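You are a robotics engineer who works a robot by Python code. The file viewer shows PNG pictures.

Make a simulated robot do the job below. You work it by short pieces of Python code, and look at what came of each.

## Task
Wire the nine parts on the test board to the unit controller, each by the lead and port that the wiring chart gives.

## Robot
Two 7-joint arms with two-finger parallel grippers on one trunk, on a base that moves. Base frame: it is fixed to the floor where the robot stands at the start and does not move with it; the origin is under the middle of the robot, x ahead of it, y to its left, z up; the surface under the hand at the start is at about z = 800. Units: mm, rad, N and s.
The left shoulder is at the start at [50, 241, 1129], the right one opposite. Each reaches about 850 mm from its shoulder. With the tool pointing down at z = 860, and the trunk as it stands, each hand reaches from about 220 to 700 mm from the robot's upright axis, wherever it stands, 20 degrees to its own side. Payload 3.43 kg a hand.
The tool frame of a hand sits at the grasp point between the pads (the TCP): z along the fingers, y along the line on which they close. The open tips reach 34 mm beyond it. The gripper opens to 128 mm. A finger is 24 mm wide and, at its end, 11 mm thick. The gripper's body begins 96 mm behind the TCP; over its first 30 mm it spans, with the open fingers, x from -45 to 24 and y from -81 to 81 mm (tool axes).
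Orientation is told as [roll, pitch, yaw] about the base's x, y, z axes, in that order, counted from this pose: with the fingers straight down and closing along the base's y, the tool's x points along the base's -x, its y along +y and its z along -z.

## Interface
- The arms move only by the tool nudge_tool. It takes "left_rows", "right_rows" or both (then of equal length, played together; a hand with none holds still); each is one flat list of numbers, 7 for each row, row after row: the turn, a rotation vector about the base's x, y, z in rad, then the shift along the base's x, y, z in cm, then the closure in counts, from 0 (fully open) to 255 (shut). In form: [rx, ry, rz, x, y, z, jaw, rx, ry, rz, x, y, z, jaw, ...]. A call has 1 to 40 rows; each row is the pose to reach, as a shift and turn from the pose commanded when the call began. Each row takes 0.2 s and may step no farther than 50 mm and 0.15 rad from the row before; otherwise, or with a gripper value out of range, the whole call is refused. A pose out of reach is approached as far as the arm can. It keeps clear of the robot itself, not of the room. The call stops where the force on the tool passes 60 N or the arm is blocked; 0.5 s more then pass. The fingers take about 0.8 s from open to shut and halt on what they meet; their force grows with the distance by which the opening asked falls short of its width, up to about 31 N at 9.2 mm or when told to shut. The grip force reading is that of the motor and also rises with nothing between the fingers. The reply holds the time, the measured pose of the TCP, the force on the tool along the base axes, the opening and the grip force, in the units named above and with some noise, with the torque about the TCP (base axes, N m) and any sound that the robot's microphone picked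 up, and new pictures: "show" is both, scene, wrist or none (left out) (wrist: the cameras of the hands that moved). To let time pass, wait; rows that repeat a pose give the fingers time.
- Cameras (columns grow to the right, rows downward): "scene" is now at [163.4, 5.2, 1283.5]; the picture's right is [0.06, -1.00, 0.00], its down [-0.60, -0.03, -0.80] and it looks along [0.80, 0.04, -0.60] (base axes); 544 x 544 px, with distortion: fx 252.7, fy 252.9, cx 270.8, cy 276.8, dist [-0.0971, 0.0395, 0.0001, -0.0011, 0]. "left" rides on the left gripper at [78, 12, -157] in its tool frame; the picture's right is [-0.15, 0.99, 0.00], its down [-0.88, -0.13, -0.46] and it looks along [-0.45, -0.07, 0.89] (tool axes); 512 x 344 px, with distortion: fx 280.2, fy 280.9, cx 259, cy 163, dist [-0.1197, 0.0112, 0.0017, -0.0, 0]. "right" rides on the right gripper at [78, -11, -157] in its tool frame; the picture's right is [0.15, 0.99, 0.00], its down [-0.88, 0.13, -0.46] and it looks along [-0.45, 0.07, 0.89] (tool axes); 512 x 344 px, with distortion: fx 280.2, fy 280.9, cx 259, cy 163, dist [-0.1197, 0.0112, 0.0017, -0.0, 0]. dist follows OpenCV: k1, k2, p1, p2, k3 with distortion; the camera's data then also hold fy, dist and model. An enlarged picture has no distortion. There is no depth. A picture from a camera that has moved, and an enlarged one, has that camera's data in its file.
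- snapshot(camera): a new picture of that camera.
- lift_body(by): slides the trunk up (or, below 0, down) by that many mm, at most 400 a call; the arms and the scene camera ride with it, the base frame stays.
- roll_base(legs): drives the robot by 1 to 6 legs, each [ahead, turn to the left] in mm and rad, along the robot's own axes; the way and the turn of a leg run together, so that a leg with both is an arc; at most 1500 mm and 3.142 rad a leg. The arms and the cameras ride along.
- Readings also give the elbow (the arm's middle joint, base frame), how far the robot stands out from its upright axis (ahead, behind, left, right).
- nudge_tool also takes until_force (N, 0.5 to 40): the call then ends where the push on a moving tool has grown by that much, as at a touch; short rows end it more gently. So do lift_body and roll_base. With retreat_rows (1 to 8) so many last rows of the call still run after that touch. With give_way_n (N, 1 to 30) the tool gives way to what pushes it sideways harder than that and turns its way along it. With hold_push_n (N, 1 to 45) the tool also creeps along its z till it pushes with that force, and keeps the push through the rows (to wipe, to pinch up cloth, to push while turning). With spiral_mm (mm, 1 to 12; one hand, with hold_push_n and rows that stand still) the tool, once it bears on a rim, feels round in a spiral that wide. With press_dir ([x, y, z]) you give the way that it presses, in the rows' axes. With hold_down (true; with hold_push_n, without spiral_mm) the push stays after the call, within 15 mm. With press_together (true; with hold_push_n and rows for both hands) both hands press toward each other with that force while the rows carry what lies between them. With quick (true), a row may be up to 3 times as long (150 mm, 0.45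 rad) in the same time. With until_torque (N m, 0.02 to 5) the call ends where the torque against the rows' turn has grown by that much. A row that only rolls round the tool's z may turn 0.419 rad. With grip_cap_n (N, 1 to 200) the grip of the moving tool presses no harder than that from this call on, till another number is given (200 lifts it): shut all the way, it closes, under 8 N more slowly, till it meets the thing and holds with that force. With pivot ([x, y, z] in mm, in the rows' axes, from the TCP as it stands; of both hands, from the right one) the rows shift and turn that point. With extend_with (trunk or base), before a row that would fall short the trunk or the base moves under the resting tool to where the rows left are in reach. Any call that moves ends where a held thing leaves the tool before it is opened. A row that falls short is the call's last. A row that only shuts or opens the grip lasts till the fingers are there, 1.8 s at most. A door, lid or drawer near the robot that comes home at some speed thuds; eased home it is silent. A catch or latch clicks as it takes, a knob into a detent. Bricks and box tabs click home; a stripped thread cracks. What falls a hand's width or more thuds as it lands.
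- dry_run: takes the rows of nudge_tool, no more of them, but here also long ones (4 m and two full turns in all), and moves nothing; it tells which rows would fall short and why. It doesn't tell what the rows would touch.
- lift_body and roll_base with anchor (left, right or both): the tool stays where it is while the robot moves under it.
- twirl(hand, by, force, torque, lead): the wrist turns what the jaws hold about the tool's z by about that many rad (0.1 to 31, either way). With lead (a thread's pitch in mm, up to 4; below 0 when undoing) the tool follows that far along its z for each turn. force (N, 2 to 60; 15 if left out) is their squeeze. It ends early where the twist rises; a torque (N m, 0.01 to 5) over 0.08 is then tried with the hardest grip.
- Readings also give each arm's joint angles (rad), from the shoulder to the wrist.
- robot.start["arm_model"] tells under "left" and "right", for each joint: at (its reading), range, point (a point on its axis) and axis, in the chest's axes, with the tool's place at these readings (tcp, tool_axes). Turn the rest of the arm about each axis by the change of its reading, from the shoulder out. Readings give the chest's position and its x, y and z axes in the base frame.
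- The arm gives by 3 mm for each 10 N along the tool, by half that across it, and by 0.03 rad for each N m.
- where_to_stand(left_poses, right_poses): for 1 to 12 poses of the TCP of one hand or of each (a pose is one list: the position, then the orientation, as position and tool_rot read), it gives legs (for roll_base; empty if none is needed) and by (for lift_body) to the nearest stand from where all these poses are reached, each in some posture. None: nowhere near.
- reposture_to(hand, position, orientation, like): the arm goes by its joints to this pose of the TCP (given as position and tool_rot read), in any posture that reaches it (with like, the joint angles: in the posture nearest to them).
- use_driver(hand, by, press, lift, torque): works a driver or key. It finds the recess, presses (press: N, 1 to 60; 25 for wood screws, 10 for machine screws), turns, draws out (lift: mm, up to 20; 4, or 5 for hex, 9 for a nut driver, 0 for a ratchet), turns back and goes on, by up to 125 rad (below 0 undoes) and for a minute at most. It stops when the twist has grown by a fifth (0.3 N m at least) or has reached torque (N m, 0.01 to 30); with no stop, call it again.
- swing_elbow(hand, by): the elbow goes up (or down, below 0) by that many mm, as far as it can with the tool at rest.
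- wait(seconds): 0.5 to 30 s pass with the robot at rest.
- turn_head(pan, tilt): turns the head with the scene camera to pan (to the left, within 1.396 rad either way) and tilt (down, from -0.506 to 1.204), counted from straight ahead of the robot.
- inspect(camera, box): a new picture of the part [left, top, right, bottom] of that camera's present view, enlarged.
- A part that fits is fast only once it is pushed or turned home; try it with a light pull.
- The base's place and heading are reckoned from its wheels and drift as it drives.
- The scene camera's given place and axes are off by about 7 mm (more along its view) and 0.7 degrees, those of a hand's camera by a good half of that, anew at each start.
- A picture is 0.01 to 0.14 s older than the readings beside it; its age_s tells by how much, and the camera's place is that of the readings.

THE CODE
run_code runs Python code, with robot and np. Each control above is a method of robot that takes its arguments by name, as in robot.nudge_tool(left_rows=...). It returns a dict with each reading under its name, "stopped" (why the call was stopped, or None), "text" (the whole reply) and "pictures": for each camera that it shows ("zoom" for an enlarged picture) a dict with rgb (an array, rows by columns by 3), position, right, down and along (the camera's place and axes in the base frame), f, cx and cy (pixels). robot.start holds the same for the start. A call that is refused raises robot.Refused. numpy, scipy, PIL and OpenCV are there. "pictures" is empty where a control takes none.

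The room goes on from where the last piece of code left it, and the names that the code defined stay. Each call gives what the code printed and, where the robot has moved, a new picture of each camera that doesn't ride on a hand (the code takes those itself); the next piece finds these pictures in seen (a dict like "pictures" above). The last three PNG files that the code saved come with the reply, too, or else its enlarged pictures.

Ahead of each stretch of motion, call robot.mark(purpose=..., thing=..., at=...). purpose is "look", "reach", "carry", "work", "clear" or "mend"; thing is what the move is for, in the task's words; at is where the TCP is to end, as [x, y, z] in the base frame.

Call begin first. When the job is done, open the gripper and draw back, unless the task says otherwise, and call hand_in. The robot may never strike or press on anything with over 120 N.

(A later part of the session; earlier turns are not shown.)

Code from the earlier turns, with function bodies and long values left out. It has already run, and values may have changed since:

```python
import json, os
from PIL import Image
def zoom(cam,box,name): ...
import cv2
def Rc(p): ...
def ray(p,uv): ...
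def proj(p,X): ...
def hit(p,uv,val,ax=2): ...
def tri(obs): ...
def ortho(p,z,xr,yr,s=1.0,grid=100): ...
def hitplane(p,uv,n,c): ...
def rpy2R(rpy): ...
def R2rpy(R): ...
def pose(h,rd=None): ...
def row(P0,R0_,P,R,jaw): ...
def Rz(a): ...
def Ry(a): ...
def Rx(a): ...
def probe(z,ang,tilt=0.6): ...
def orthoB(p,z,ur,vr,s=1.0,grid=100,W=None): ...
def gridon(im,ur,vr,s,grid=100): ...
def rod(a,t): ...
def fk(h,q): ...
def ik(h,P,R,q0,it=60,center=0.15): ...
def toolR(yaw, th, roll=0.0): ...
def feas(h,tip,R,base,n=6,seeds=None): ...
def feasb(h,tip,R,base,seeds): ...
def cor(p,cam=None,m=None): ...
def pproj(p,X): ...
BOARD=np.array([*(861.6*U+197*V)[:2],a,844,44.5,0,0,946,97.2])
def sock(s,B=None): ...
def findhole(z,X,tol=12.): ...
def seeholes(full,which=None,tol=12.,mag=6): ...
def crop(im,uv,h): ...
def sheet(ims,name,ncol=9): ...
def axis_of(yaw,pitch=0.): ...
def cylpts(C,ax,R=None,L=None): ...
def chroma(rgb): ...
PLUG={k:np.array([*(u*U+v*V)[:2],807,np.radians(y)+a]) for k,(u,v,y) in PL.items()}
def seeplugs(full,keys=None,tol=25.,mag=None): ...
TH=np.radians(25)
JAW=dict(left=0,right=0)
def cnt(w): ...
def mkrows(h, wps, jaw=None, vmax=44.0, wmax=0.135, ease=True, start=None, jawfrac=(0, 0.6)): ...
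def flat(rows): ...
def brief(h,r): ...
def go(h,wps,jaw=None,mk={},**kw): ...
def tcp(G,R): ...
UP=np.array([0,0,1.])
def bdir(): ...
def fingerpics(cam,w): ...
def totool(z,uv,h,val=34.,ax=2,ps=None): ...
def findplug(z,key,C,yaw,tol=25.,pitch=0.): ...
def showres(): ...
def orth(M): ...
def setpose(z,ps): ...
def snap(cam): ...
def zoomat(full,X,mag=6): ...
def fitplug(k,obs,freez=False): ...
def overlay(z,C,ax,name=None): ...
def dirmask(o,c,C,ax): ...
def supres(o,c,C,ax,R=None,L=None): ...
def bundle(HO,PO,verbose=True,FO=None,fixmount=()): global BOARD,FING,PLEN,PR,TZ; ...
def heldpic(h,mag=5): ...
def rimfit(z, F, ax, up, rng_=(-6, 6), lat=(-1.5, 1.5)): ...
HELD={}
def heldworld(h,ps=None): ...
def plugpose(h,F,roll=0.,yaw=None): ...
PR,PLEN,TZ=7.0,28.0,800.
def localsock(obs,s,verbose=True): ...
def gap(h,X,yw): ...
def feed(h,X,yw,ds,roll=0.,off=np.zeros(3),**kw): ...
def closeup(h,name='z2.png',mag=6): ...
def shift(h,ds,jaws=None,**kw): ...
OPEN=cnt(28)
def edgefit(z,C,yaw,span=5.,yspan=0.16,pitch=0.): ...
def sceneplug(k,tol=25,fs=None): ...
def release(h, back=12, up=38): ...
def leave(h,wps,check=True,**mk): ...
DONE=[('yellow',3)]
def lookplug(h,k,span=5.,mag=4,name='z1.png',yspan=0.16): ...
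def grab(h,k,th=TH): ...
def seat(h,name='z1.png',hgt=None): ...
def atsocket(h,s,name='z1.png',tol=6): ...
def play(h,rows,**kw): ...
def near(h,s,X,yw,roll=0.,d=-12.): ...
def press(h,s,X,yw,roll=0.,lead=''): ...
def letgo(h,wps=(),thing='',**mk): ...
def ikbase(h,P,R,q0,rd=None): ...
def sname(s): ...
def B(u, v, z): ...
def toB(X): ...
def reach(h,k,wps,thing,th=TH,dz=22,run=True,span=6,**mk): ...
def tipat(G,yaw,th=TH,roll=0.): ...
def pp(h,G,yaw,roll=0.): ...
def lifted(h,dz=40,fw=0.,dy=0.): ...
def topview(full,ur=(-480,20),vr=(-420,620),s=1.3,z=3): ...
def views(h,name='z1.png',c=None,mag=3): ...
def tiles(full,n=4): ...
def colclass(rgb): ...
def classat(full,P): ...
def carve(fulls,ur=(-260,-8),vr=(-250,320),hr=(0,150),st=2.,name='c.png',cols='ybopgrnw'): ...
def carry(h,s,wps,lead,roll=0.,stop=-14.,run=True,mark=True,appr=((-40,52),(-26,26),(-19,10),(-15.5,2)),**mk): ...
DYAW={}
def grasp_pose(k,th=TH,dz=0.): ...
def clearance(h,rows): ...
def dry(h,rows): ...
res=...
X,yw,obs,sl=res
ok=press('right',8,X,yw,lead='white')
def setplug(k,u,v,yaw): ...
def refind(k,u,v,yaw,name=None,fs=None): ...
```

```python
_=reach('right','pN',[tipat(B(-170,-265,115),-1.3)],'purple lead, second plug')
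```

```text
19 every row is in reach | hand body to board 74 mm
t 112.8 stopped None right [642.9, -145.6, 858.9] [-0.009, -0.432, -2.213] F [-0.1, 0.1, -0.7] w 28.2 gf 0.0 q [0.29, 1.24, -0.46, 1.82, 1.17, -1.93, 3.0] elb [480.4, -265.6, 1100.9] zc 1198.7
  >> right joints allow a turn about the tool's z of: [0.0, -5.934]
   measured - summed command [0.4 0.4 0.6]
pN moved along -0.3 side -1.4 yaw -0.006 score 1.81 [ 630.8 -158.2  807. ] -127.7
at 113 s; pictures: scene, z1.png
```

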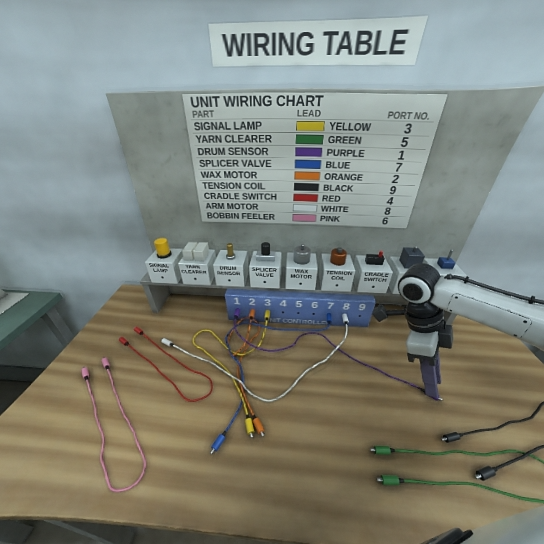

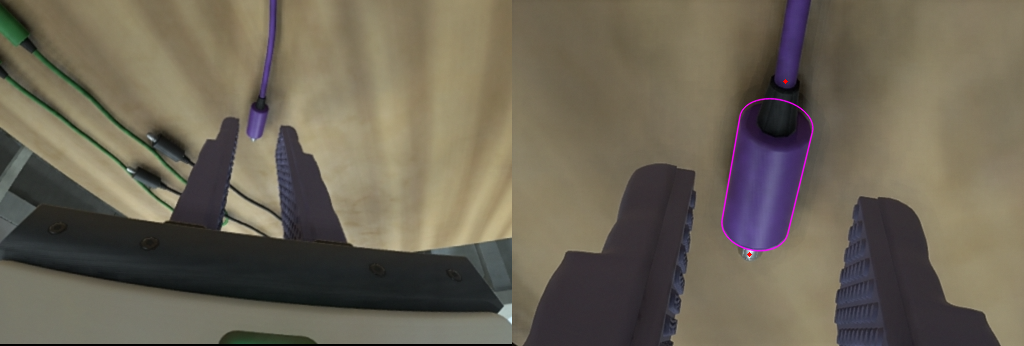

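```python
def grab(h,k,th=TH):
    P0,Rn=pose(h);Pg,Rg=grasp_pose(k,th);d=P0[2]-Pg[2];j=JAW[h]
    rows=[row(P0,Rn,Pg+f*d*UP,Rg,j) for f in (0.6,0.22,0.04)]+[row(P0,Rn,Pg,Rg,max(j,cnt(24))),row(P0,Rn,Pg,Rg,255),row(P0,Rn,Pg,Rg,255)]
    t=dry(h,rows)
    if 'would fall short' in t: raise RuntimeError(t)
    return play(h,rows)
LEVEL=((-70,14),(-42,4),(-26,0.5),(-18,0))
DYAW['pN']=-2.21
r=grab('right','pN');ok=seat('right');Image.fromarray(HELD['right']['im']).save('z1.png')
if ok:
    wps=[lifted('right',45,0,0.15),pp('right',B(-225,-220,150),-1.35),pp('right',B(-205,-30,195),-0.6),pp('right',B(-135,150,185),-0.12)]
    res=carry('right','drum',wps,'purple',appr=LEVEL,vmax=38)
```

```text
t 114.7 stopped None right [639.2, -146.2, 835.6] [0.0, -0.438, -2.216] F [-0.8, -0.2, 3.4] w 12.6 gf 30.8 q [0.26, 1.22, -0.49, 1.79, 1.13, -1.89, 3.0] elb [476.1, -264.0, 1091.3] zc 1198.7
  >> right joints allow a turn about the tool's z of: [0.0, -5.934]
   measured - summed command [-0.5 -0.2  0.3]
front face 16.0 mm ahead of tip centre, lateral 0.00, score 0.57, axis 1.8 above tip centre (reading 2.2)
25 every row is in reach | hand body to board 86 mm
t 120.0 stopped None right [837.4, 327.5, 978.9] [0.002, -0.435, -0.074] F [0.2, -0.2, 0.4] w 12.6 gf 31.1 q [1.67, 0.22, -1.78, 1.05, 1.32, -1.35, 1.37] elb [619.1, 60.9, 1222.2] zc 1199.1
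  >> right joints allow a turn about the tool's z of: [1.571, -4.363]
   measured - summed command [ 1.5 -0.2 -1.7]
[(4, 0.3), (5, 0.5), (6, 0.6), ('lamp', 1.3), ('yarn', 1.2), ('drum', 0.8), ('splicer', 0.7), ('wax', 1.0)]
socket shift u,v,z 0.27 -0.35 -1.13 yaw 0.0016  n=8 rms 0.31
front face rel. socket: along -12.39 side 0.63 up -0.99 | axis yaw 0.002 pitch -0.003
slip of rim: along -0.7 side -0.25 score 0.62
at 120 s; pictures: scene, z1.png
```

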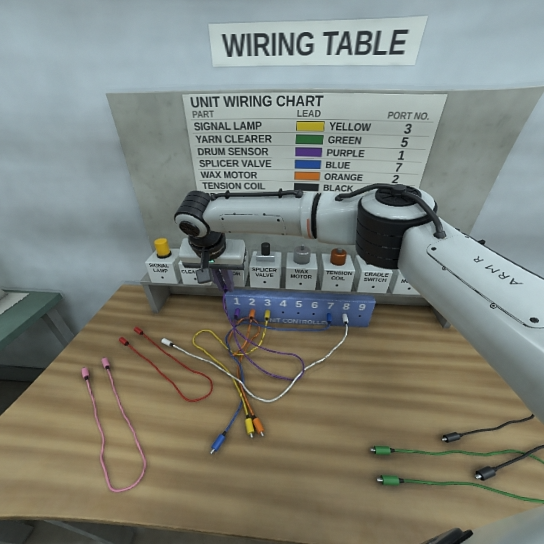

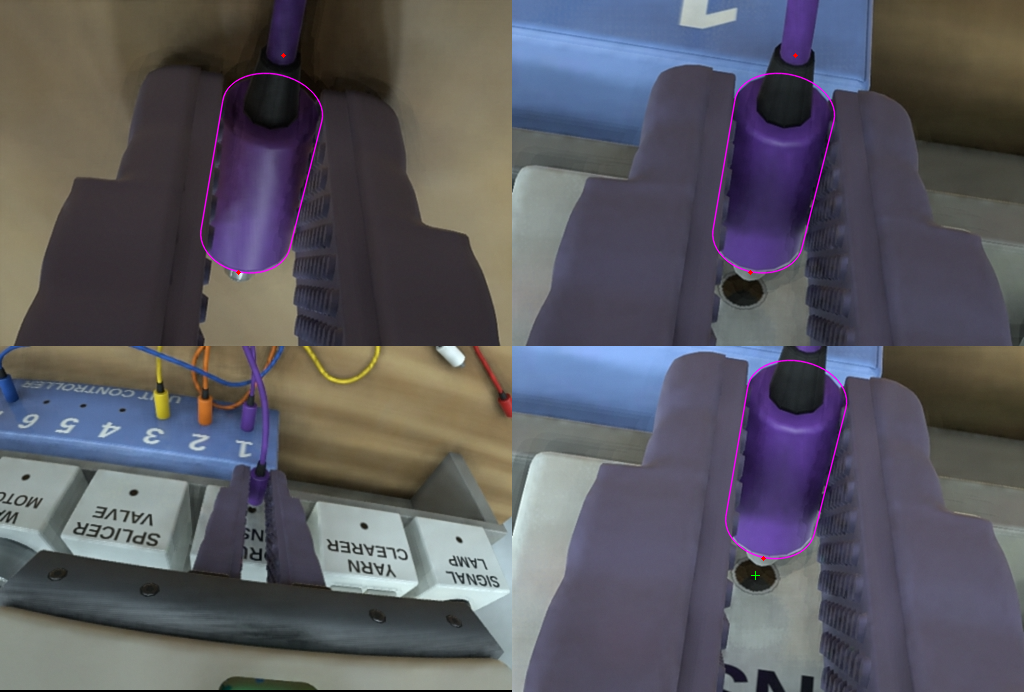

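```python
X,yw,obs,sl=res
ok=press('right','drum',X,yw,lead='purple')
if ok:
    DONE.append(('purple','drum'))
    r=letgo('right',[tipat(B(-62,215,215),0.12)],'purple lead, plug in the drum sensor')
    fs=tiles(snap('scene'));fl=tiles(snap('left'));fr=tiles(snap('right'))
    Image.fromarray(topview(fs)).save('o.png')
    sheet([refind('wN',-110,360,55,fs=fs),fr['rgb']],'z1.png')
    G,cl=carve([fl,fr,fs],ur=(-300,-8),vr=(-200,420),hr=(0,180),cols='pybo')
```

```text
front face rel. socket: along -12.39 side 0.63 up -0.99 | axis yaw 0.002 pitch -0.003
t 122.8 stopped None right [849.5, 326.0, 982.0] [0.0, -0.427, -0.073] F [-8.1, -1.2, 0.1] w 12.6 gf 30.9 q [1.66, 0.2, -1.76, 0.97, 1.33, -1.35, 1.31] elb [618.1, 67.4, 1222.1] zc 1199.3
  >> right joints allow a turn about the tool's z of: [1.745, -4.189]
  >> heard: snap
   measured - summed command [-4.1  0.2  0.5]
front face rel. socket: along -0.45 side -0.01 up 1.87 | axis yaw 0.002 pitch -0.011
t 123.6 stopped None right [849.1, 325.9, 981.5] [0.002, -0.443, -0.075] F [2.6, 0.7, -0.1] w 12.6 gf 31.1 q [1.66, 0.21, -1.77, 1.0, 1.31, -1.34, 1.33] elb [614.3, 65.0, 1220.1] zc 1198.7
  >> right joints allow a turn about the tool's z of: [1.745, -4.363]
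   measured - summed command [ 2.1 -0.4 -0. ]
socket shift u,v,z -0.08 -0.81 0.54 yaw 0.0024  n=7 rms 0.20
front face rel. socket: along -0.02 side 0.34 up 0.18 | axis yaw -0.000 pitch 0.005
pushed 8.0 N, pull 1.7 N (last 2.5), depth -0.02
6 every row is in reach | hand body to board 109 mm
t 125.2 stopped None right [803.9, 353.4, 1046.1] [-0.003, -0.435, 0.042] F [0.2, 0.9, -1.1] w 27.5 gf 0.0 q [1.77, 0.2, -1.72, 1.13, 1.37, -1.44, 1.32] elb [614.1, 65.2, 1256.9] zc 1201.2
  >> right joints allow a turn about the tool's z of: [1.745, -4.189]
   measured - summed command [ 0.5 -0.2  0.3]
wN [-105.6  359.3    7. ] 68.2 score 1.40
at 125 s; pictures: scene, o.png, z1.png, c.png
```

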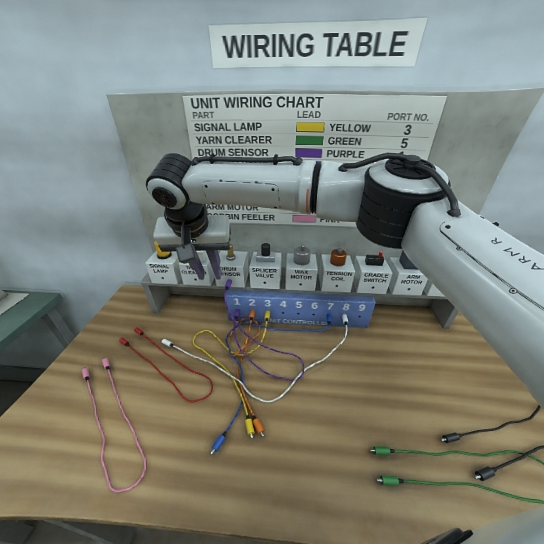

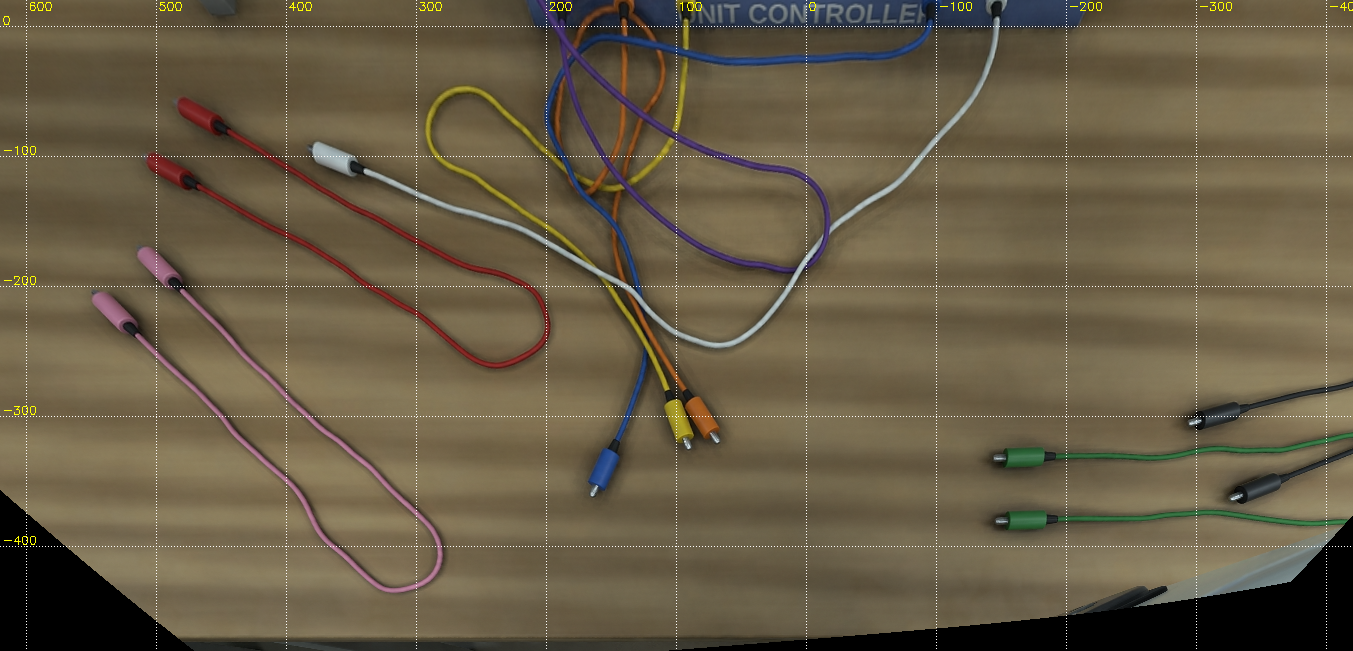

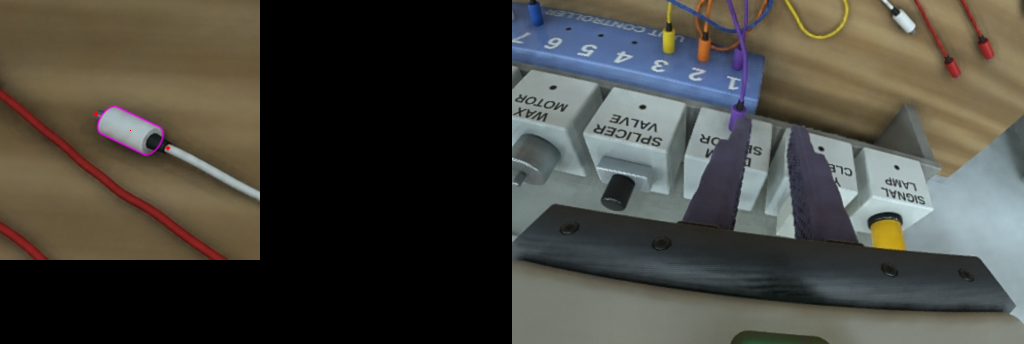

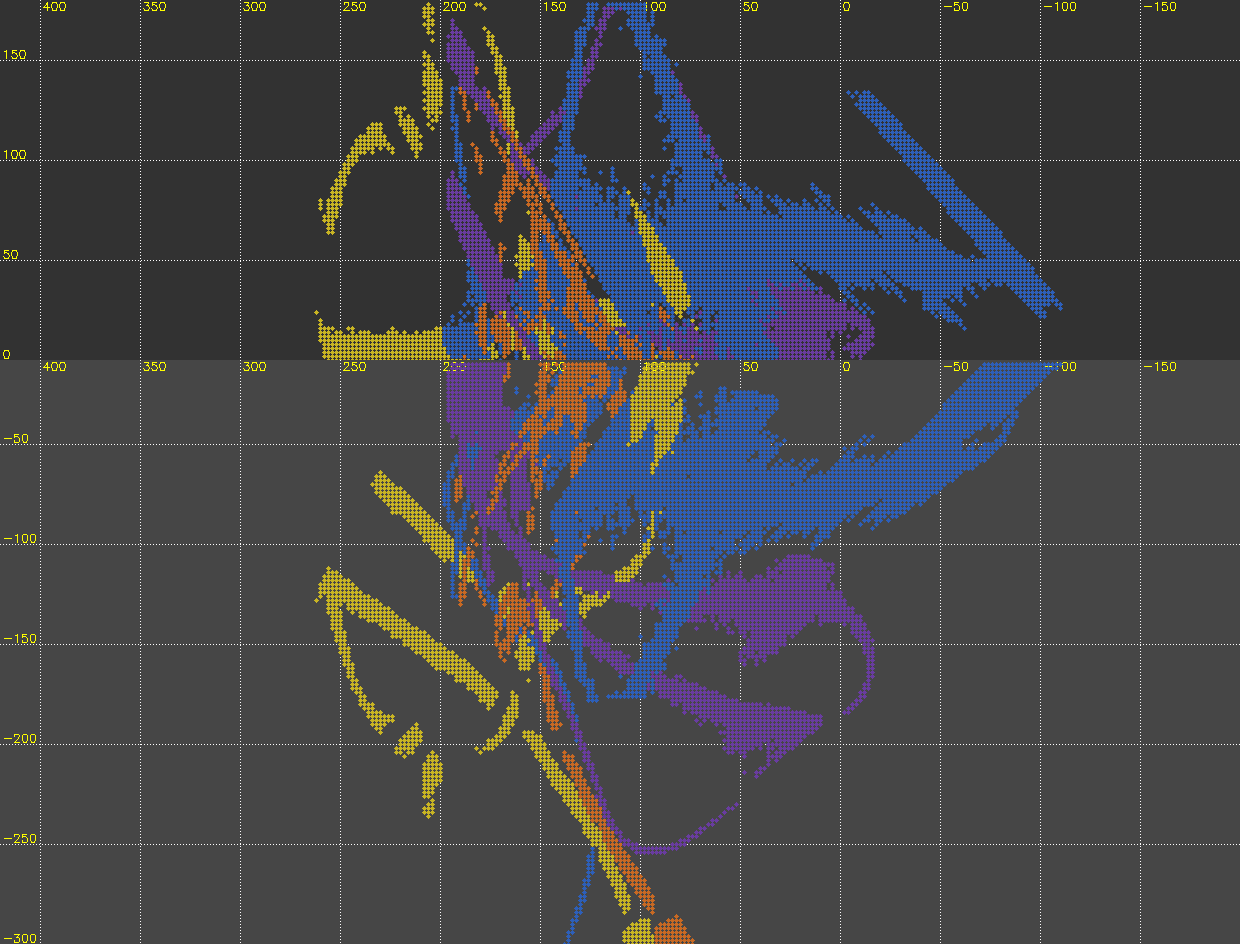

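```python
def footprint(h,k,w=28,name='z2.png',dl=0.,mag=2.6,th=TH):
    full=snap(h);C=PLUG[k][:3];z=zoomat(full,C,mag);im=cv2.resize(z['rgb'],None,fx=2,fy=2,interpolation=cv2.INTER_CUBIC);c=cor(z)
    Pg,Rg=grasp_pose(k,th);Pg=Pg+dl*Rg[:,1]
    for s in (-1,1):
        q=np.array([Pg+Rg@[x,s*y,34] for x,y in ((12,w/2),(12,w/2+11),(-12,w/2+11),(-12,w/2))]);q[:,2]=TZ+2
        cv2.polylines(im,[(pproj(c,q)*2+0.5).round().astype(np.int32)],True,(0,255,255),1,cv2.LINE_AA)
    Image.fromarray(im).save(name)
_=reach('right','wN',[tipat(B(-100,340,175),0.85)],'white lead, second plug',span=6)
footprint('right','wN',20)
```

```text
13 every row is in reach | hand body to board 51 mm
t 128.0 stopped None right [779.3, 487.4, 857.6] [0.005, -0.439, 1.117] F [-0.2, -0.6, -0.5] w 27.5 gf 0.0 q [1.33, -0.14, -1.54, 0.46, 1.46, -0.95, -0.12] elb [563.9, 153.1, 1128.6] zc 1199.9
  >> right joints allow a turn about the tool's z of: [3.142, -2.793]
   measured - summed command [-0.7  0.1 -0. ]
wN moved along -0.2 side -1.1 yaw 0.006 score 1.71 [788.3 500.4 807. ] 64.2
at 128 s; pictures: scene, z1.png, z2.png
```

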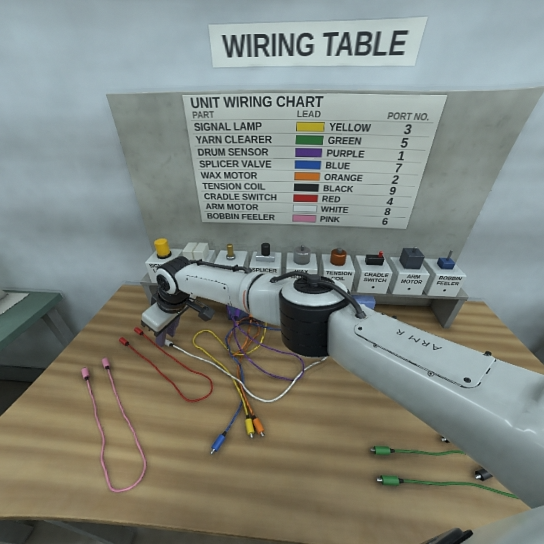

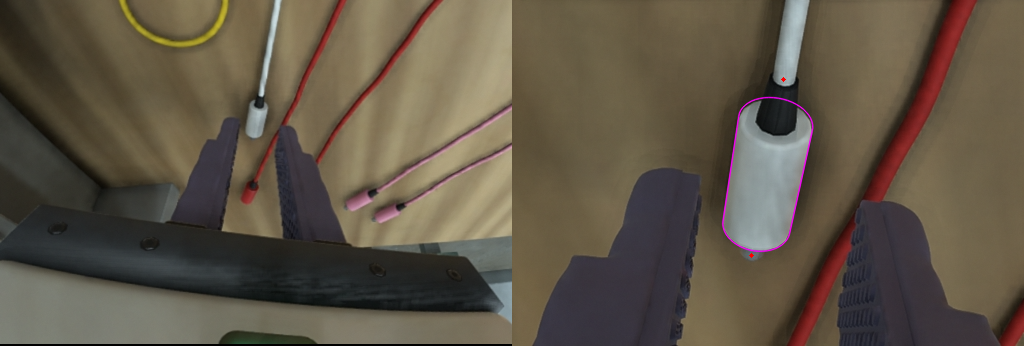

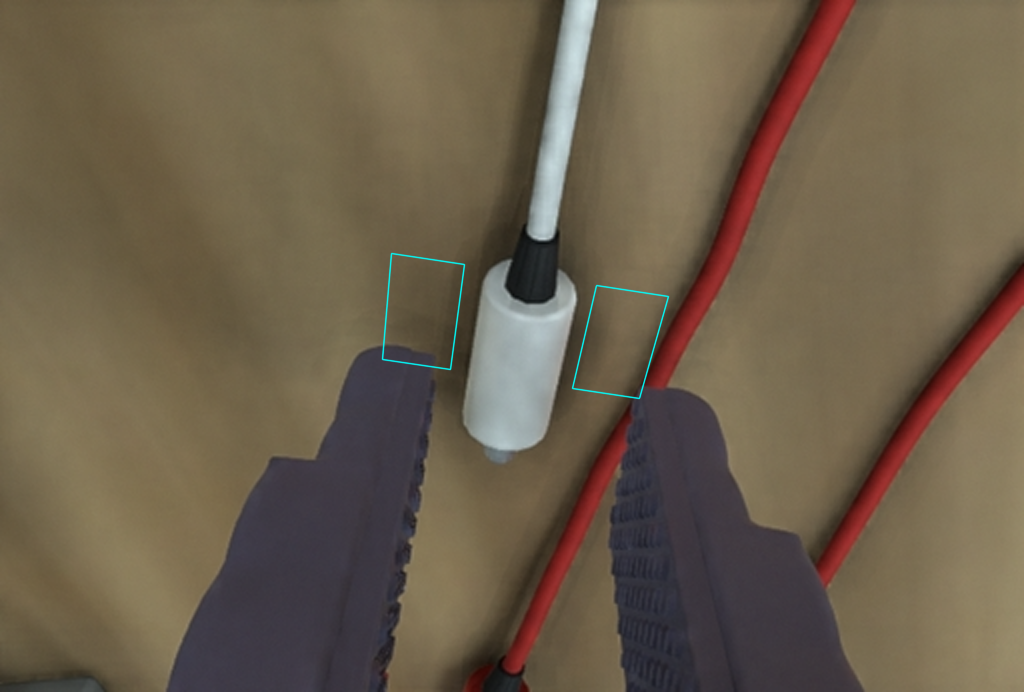

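```python
def grab(h,k,th=TH,w=None,dl=0.):
    P0,Rn=pose(h);Pg,Rg=grasp_pose(k,th);Pg=Pg+dl*Rg[:,1];d=P0[2]-Pg[2];j=JAW[h] if w is None else cnt(w)
    fs_=(0.6,0.22,0.04) if w is None else (0.85,0.65,0.45,0.2,0.04)
    rows=[row(P0,Rn,Pg+f*d*UP,Rg,j) for f in fs_]+[row(P0,Rn,Pg,Rg,max(j,cnt(24))),row(P0,Rn,Pg,Rg,255),row(P0,Rn,Pg,Rg,255)]
    t=dry(h,rows)
    if 'would fall short' in t: raise RuntimeError(t)
    return play(h,rows)
r=grab('right','wN',w=21);ok=seat('right');Image.fromarray(HELD['right']['im']).save('z1.png')
if ok:
    wps=[lifted('right',50,0,-0.05),pp('right',B(-190,320,170),0.8),pp('right',B(-235,100,230),0.3),pp('right',B(-200,-140,215),0.0),pp('right',B(-125,-270,185),0.0)]
    res=carry('right','arm',wps,'white',appr=LEVEL,vmax=40)
```

```text
t 130.4 stopped None right [782.1, 486.7, 836.0] [0.0, -0.431, 1.118] F [0.3, -0.4, -0.4] w 12.4 gf 30.4 q [1.3, -0.24, -1.5, 0.25, 1.48, -0.93, -0.26] elb [542.7, 179.8, 1121.6] zc 1199.9
  >> right joints allow a turn about the tool's z of: [3.316, -2.793]
   measured - summed command [-0.1  0.4  0.1]
front face 15.1 mm ahead of tip centre, lateral -0.25, score 1.14, axis 1.9 above tip centre (reading 1.9)
29 right hand would fall short: row 18 (row 18: joint 4 at its end (1 is at the shoulder); short by 38.0 mm and 0.035 rad; another posture of the arm reaches the last pose; with extend_with the robot looks for a place from which the rows are in reach) | hand body to board 50 mm
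at 130 s; pictures: scene, z1.png
```

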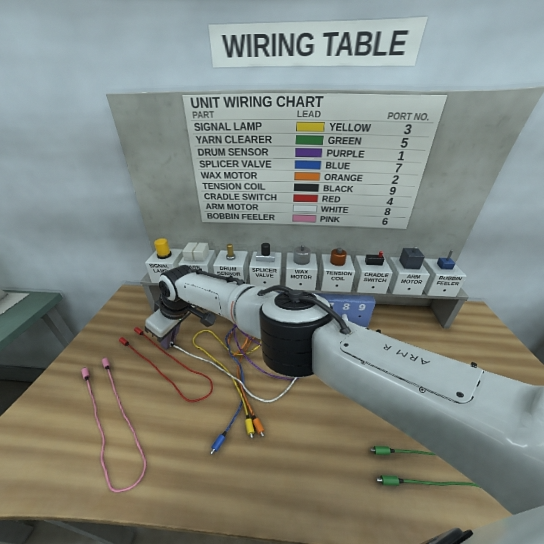

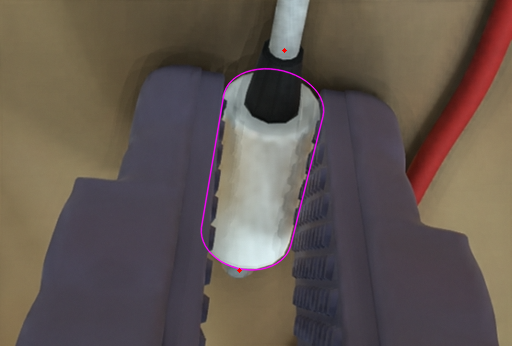

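```python
wps=[lifted('right',50,0,-0.05),pp('right',B(-185,320,170),0.8),pp('right',B(-205,120,225),0.4),pp('right',B(-140,-110,210),0.1),pp('right',B(-100,-255,182),0.0)]
res=carry('right','arm',wps,'white',appr=LEVEL,vmax=40)
```

```text
28 every row is in reach | hand body to board 50 mm
t 136.1 stopped None right [801.2, -146.6, 981.1] [0.005, -0.435, -0.077] F [-1.2, 0.1, -0.8] w 12.1 gf 30.9 q [1.79, 1.62, -1.79, 1.84, 1.27, -1.25, 0.76] elb [449.8, -301.6, 1192.4] zc 1197.5
  >> right joints allow a turn about the tool's z of: [2.094, -3.665]
   measured - summed command [ 0.8 -0.   0.2]
[(5, 1.9), (6, 1.7), (9, 1.5), ('tension', 1.1), ('cradle', 1.3), ('bobbin', 1.6)]
socket shift u,v,z -1.29 -0.92 -0.29 yaw 0.0017  n=6 rms 0.71
front face rel. socket: along -11.69 side 0.72 up 0.55 | axis yaw -0.000 pitch 0.004
slip of rim: along -0.1 side 0.25 score 1.23
at 137 s; pictures: scene, z1.png
```

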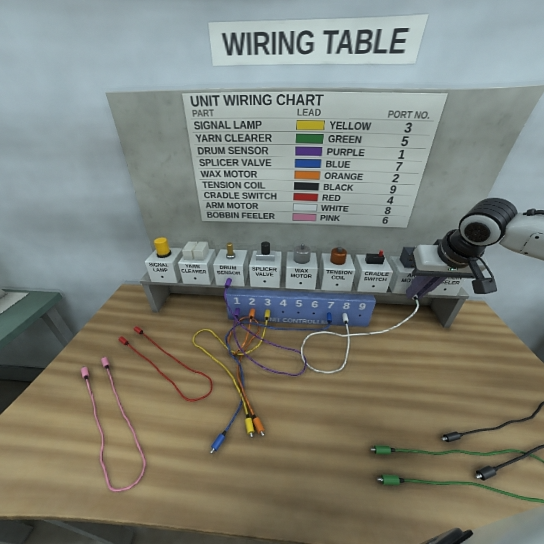

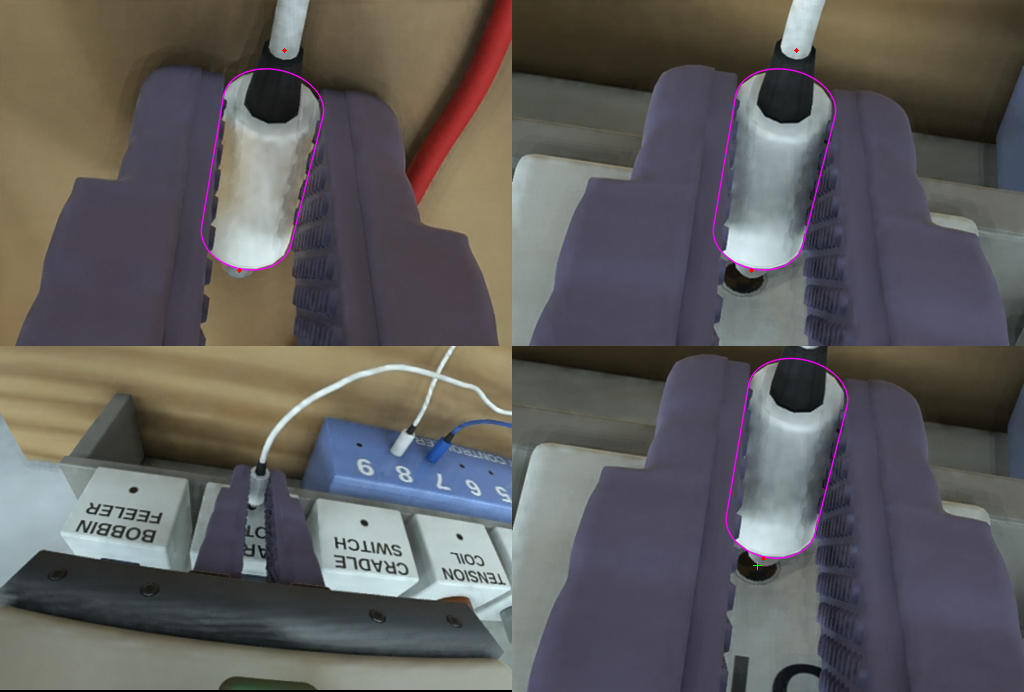

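```python
X,yw,obs,sl=res
ok=press('right','arm',X,yw,lead='white')
if ok:
    DONE.append(('white','arm'))
    r=letgo('right',[tipat(B(-75,-315,215),0.2)],'white lead, plug in the arm motor')
    fs=tiles(snap('scene'));fl=tiles(snap('left'));fr=tiles(snap('right'))
    Image.fromarray(topview(fs,vr=(-620,420))).save('o.png')
    zs=zoomat(fs,B(-100,-120,60),3.5);zl=zoomat(fl,B(-100,-120,60),3.5)
    sheet([zs['rgb'],zl['rgb'] if zl else fl['rgb'],fr['rgb']],'z1.png')
    os.remove('z2.png')
```

```text
front face rel. socket: along -11.69 side 0.72 up 0.55 | axis yaw -0.000 pitch 0.004
t 139.9 stopped None right [813.3, -147.0, 981.6] [-0.007, -0.417, -0.073] F [-9.4, 1.5, 3.8] w 12.1 gf 30.4 q [1.78, 1.57, -1.78, 1.77, 1.29, -1.25, 0.73] elb [463.7, -293.4, 1194.4] zc 1196.4
  >> right joints allow a turn about the tool's z of: [2.269, -3.665]
  >> heard: snap
   measured - summed command [-4.3  1.5  1.2]
front face rel. socket: along -0.12 side 0.88 up 0.53 | axis yaw -0.001 pitch -0.014
t 140.8 stopped None right [812.8, -147.0, 981.1] [-0.005, -0.434, -0.074] F [5.4, -0.3, -0.5] w 12.4 gf 31.3 q [1.78, 1.58, -1.78, 1.79, 1.27, -1.24, 0.74] elb [458.1, -294.9, 1197.4] zc 1197.8
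  >> right joints allow a turn about the tool's z of: [2.269, -3.665]
   measured - summed command [2.6 0.9 0.7]
socket shift u,v,z -1.89 0.04 0.30 yaw 0.0000  n=6 rms 0.73
front face rel. socket: along 0.48 side -0.07 up -0.06 | axis yaw 0.000 pitch 0.003
pushed 9.5 N, pull 4.4 N (last 5.4), depth 0.48
6 every row is in reach | hand body to board 108 mm
t 142.4 stopped None right [748.9, -176.6, 1045.2] [0.002, -0.438, 0.126] F [0.6, 0.2, -0.1] w 28.4 gf 0.1 q [1.94, 1.82, -1.66, 1.94, 1.42, -1.46, 0.4] elb [393.4, -318.0, 1170.6] zc 1195.6
  >> right joints allow a turn about the tool's z of: [2.618, -3.316]
   measured - summed command [-0.7 -0.3  0.1]
at 142 s; pictures: scene, o.png, z1.png
```

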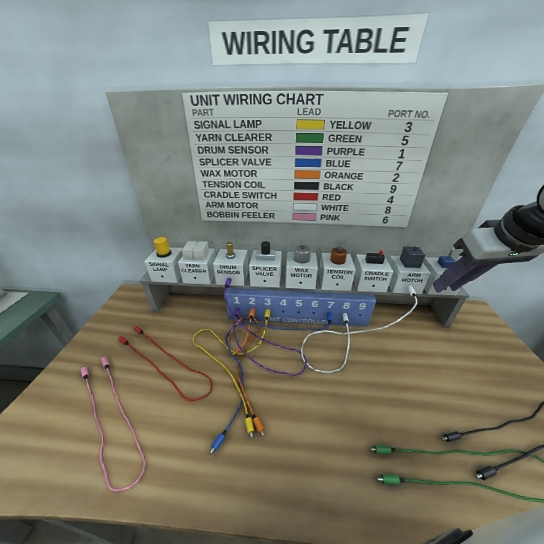

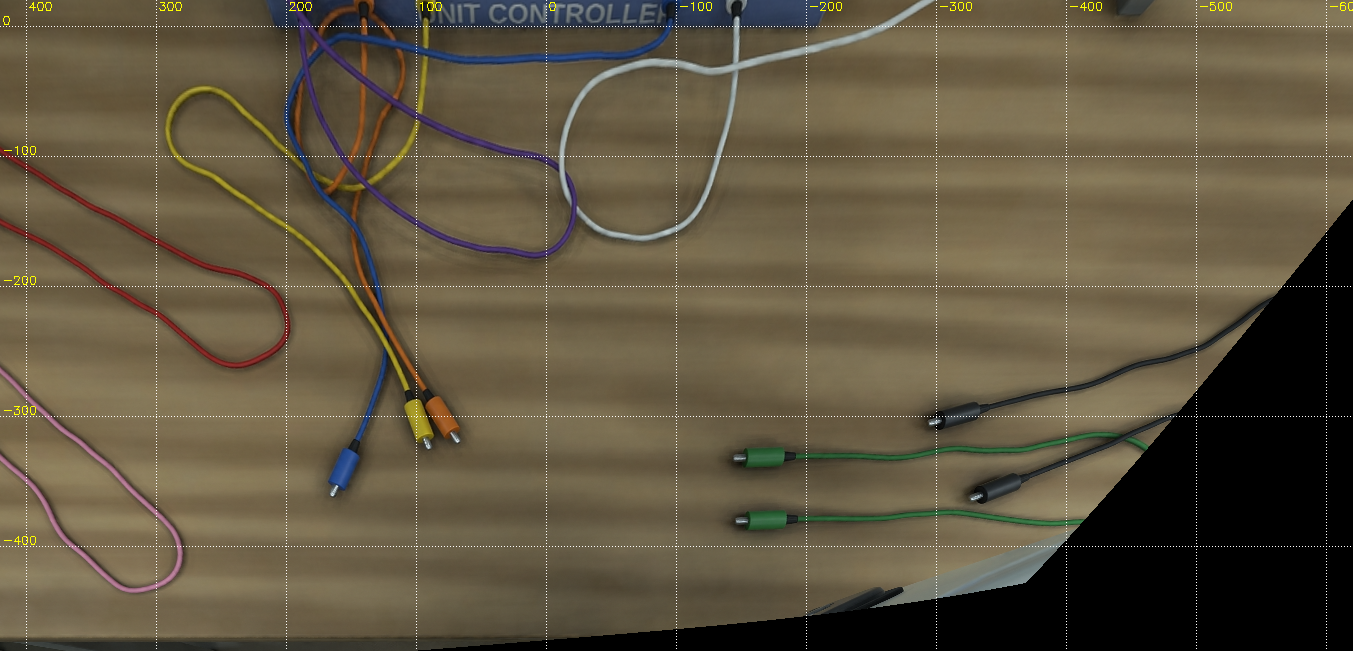

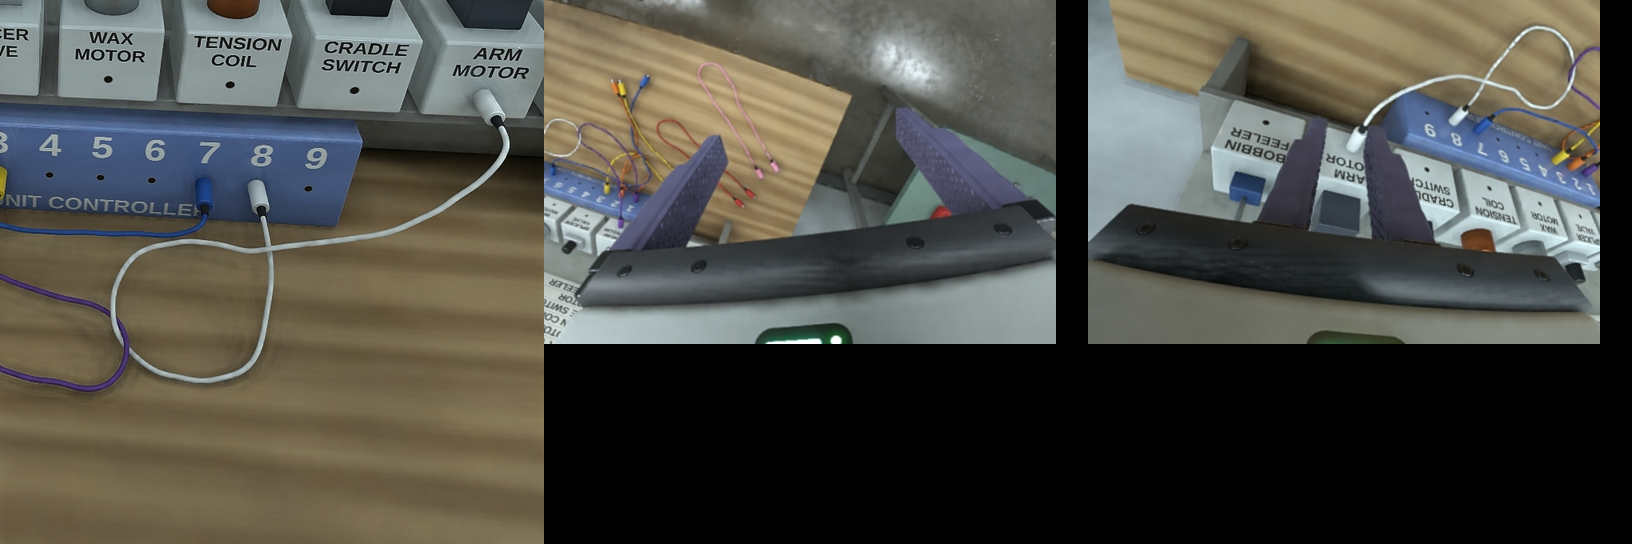

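```python
def tricurve(pa,ptsa,pb,ptsb,hr=(-3,170)):
    ca,cb=cor(pa),cor(pb);pb_=np.array(ptsb,float);t=np.linspace(0,len(pb_)-1,400);dense=np.stack([np.interp(t,np.arange(len(pb_)),pb_[:,i]) for i in (0,1)],1)
    for uv in ptsa:
        o,d=ray(ca,uv);hs_=np.arange(*hr,1.);X=o+np.outer((TZ+hs_-o[2])/d[2],d);w=proj(cb,X)
        e=np.linalg.norm(w[:,None]-dense[None],axis=2).min(1);idx=[i for i in range(len(e)) if e[i]<2 and e[i]==e[max(0,i-6):i+7].min()]
        print(uv,[toB(X[i]).round() for i in idx])
tricurve(zs,[(505,150),(470,190),(400,232),(330,241),(250,250),(190,241),(130,260),(113,305)],fr,[(273,130),(278,115),(292,99),(310,87),(335,79),(365,76),(390,79),(412,88),(430,100),(448,107),(466,104),(479,90),(484,70)])
sheet([refind('kF',-303,-312,103,fs=fs),refind('kN',-360,-343,113,fs=fs),refind('gF',-335,-163,91,fs=fs),refind('gN',-383,-164,91,fs=fs)],'z1.png')
for k in ('kF','kN','gF','gN'): print(k,dry('right',[row(*pose('right'),*tipat(B(-250,-380,150),1.2),OPEN)]+[row(*pose('right'),*grasp_pose(k,dz=d),OPEN) for d in (60,0)]))
```

```text
(505, 150) [array([ -51., -286.,  142.])]
(470, 190) [array([ -65., -266.,  114.])]
(400, 232) [array([ -95., -211.,   98.])]
(330, 241) [array([ -16., -201.,    0.]), array([-100., -163.,   89.]), array([-155., -138.,  148.])]
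(250, 250) [array([ -85., -113.,   59.]), array([-134.,  -97.,  112.])]
(190, 241) [array([-89., -66.,  69.])]
(130, 260) [array([-62., -26.,  13.]), array([-84., -24.,  38.])]
(113, 305) [array([-119.,  -10.,   26.])]
kF [-301.5 -312.3    7. ] 105.0 score 1.06
kN [-356.8 -343.3    7. ] 110.9 score 1.14
gF [-333. -165.    7.] 92.2 score 1.60
gN [-381.  -166.6    7. ] 91.9 score 1.64
kF every row is in reach | hand body to board 204 mm
kN every row is in reach | hand body to board 251 mm
gF every row is in reach | hand body to board 257 mm
gN right hand would fall short: row 2, 3 (row 2: joint 4 at its end (1 is at the shoulder); short by 52.0 mm and 0.087 rad; another posture of the arm reaches the last pose; with extend_with the robot looks for a place from which the rows are in reach) | hand body to board 289 mm
at 142 s; pictures: scene, z1.png
```

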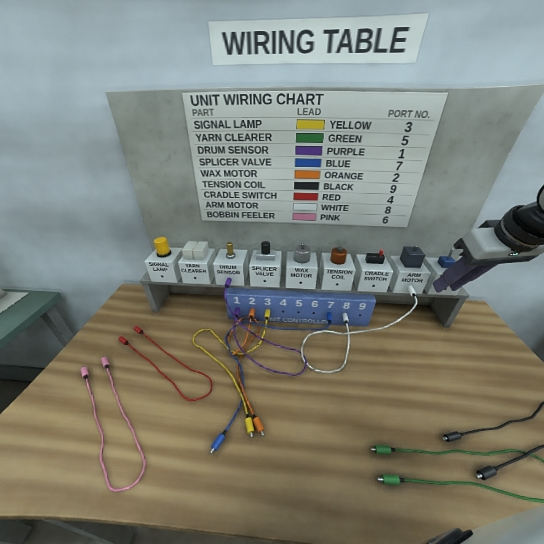

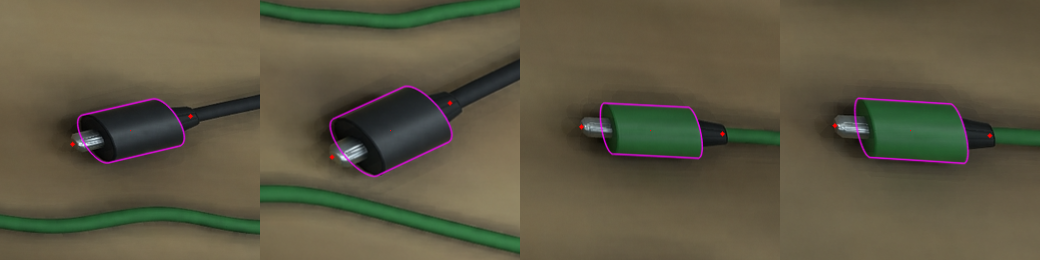

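```python
_=reach('right','kN',[tipat(B(-215,-365,175),1.05)],'black lead, first plug',span=5)
footprint('right','kN',22)
```

```text
18 every row is in reach | hand body to board 188 mm
t 146.3 stopped None right [488.7, -194.1, 857.5] [-0.003, -0.433, 1.863] F [-0.6, 0.6, 0.0] w 28.4 gf 0.1 q [1.8, 2.37, -2.06, 2.02, 1.7, -1.43, -1.81] elb [223.4, -312.1, 1141.1] zc 1200.6
  >> right joints allow a turn about the tool's z of: [4.887, -1.222]
   measured - summed command [ 0.3  0.9 -0.3]
kN moved along 0.5 side 0.2 yaw 0.009 score 0.97 [ 483.  -179.9  807. ] 107.1
at 146 s; pictures: scene, z1.png, z2.png
```

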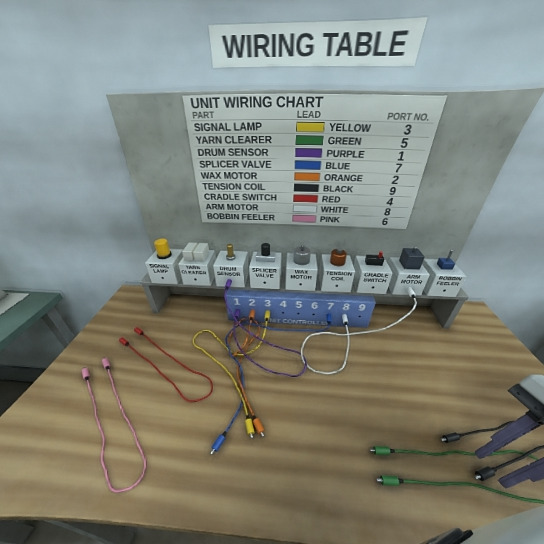

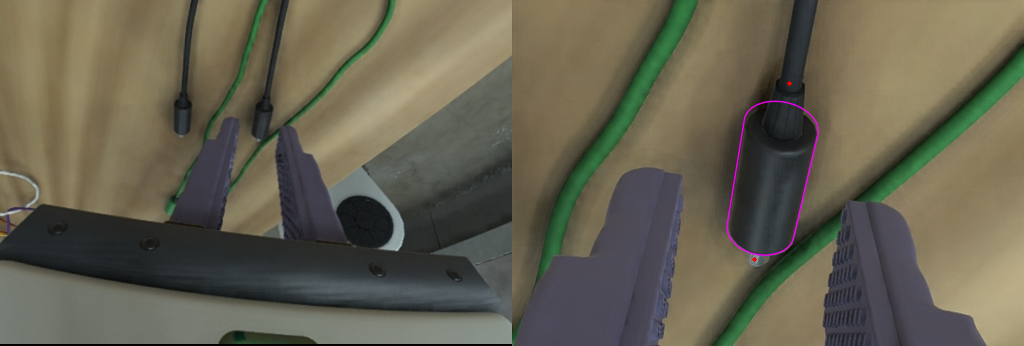

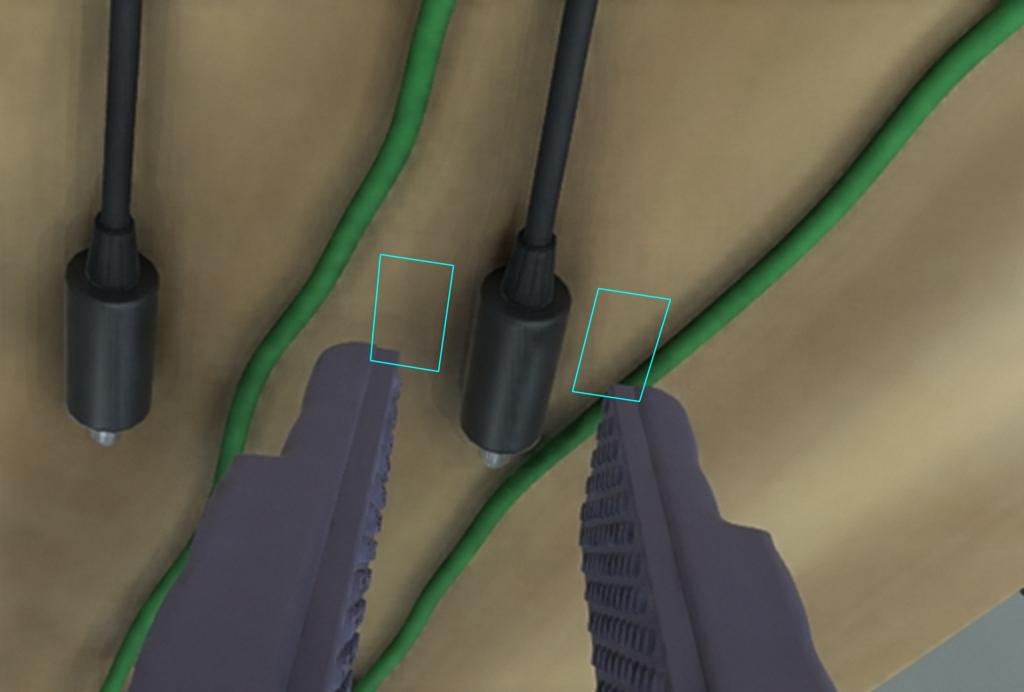

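```python
r=grab('right','kN',w=22);ok=seat('right');Image.fromarray(HELD['right']['im']).save('z1.png')
if ok:
    wps=[lifted('right',45,0,-0.03),pp('right',B(-255,-305,120),1.35),pp('right',B(-150,-205,155),0.5),pp('right',B(-62,-177,140),0.03)]
    res=carry('right',9,wps,'black',appr=((-32,55),(-22,27),(-17.5,10),(-15,2)),vmax=40)
```

```text
t 148.5 stopped None right [487.0, -196.0, 836.1] [0.002, -0.435, 1.864] F [0.4, 0.2, 0.0] w 12.7 gf 30.5 q [1.82, 2.35, -2.14, 1.98, 1.68, -1.38, -1.83] elb [228.7, -311.9, 1138.7] zc 1200.6
  >> right joints allow a turn about the tool's z of: [4.887, -1.047]
   measured - summed command [-0.3 -0.3 -0.1]
front face 14.1 mm ahead of tip centre, lateral -0.25, score 0.73, axis 1.7 above tip centre (reading 1.7)
23 every row is in reach | hand body to board 38 mm
t 153.2 stopped None right [808.3, -37.3, 874.9] [-0.005, -0.435, -0.076] F [0.3, 0.8, 0.5] w 12.7 gf 31.5 q [1.54, 1.3, -1.89, 1.82, 1.04, -1.04, 1.22] elb [532.4, -247.2, 1187.9] zc 1198.2
  >> right joints allow a turn about the tool's z of: [1.745, -4.189]
   measured - summed command [-1.5  0.  -0. ]
[(4, 1.3), (5, 1.1), (6, 1.2), (9, 1.6)]
socket shift u,v,z -1.53 -1.47 0.17 yaw 0.0030  n=4 rms 0.10
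front face rel. socket: along -13.72 side 1.53 up -0.07 | axis yaw -0.005 pitch 0.000
slip of rim: along -0.6 side 0.00 score 0.98
at 153 s; pictures: scene, z1.png
```

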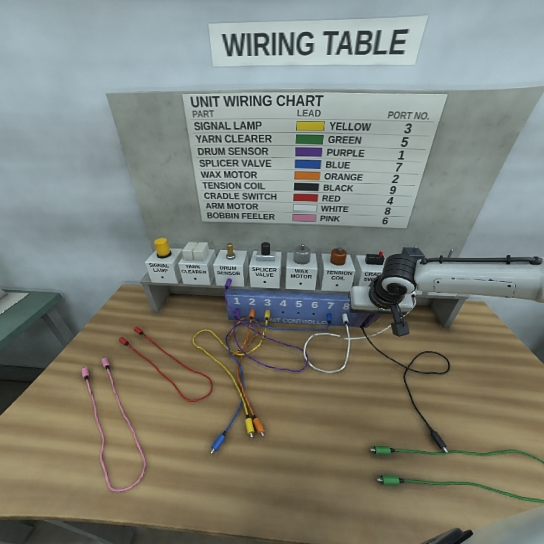

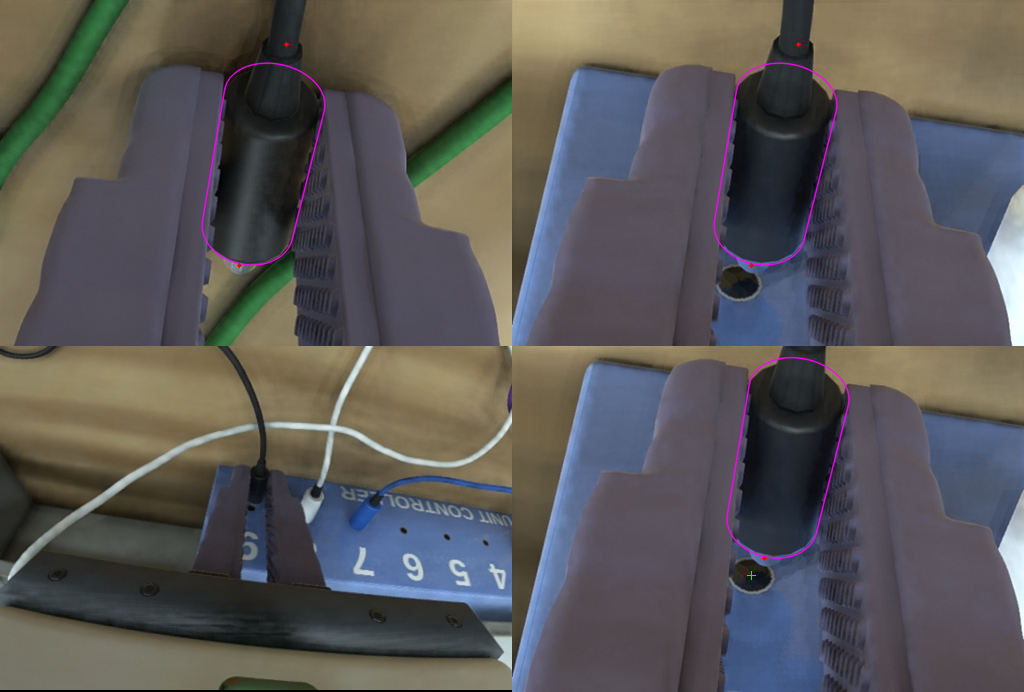

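```python
X,yw,obs,sl=res
ok=press('right',9,X,yw,lead='black')
if ok:
    DONE.append(('black',9))
    r=letgo('right',[tipat(B(-58,-178,150),0.1)],'black lead, plug in port 9')
    fs=tiles(snap('scene'))
    Image.fromarray(topview(fs,vr=(-620,420))).save('o.png')
    sheet([refind('kF',-310,-290,-165,fs=fs),refind('gF',-333,-165,91,fs=fs),refind('gN',-381,-166,91,fs=fs),snap('right')['rgb']],'z1.png')
```

```text
front face rel. socket: along -13.72 side 1.53 up -0.07 | axis yaw -0.005 pitch 0.000
t 156.6 stopped stopped in row 13 (right hand): the force on the tool changed by as much as was asked; the commanded pose now lies on the row's line, as far along as the tool got right [821.8, -39.9, 876.5] [0.004, -0.425, -0.074] F [-2.7, 0.1, 3.2] w 12.7 gf 30.9 q [1.53, 1.28, -1.87, 1.75, 1.09, -1.03, 1.15] elb [534.4, -243.3, 1188.2] zc 1198.1
  >> right joints allow a turn about the tool's z of: [1.92, -4.189]
  >> heard: snap
  >> stopped in row 13 (right hand): the force on the tool changed by as much as was asked; the commanded pose now lies on the row's line, as far along as the tool got
front face rel. socket: along -0.36 side 0.33 up 1.25 | axis yaw 0.001 pitch -0.010
socket shift u,v,z -1.05 -1.17 1.34 yaw 0.0028  n=4 rms 0.17
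front face rel. socket: along -0.83 side 0.02 up 0.07 | axis yaw 0.001 pitch -0.010
snap True push 2.7000737105500465
at 157 s; pictures: scene, z2.png
```

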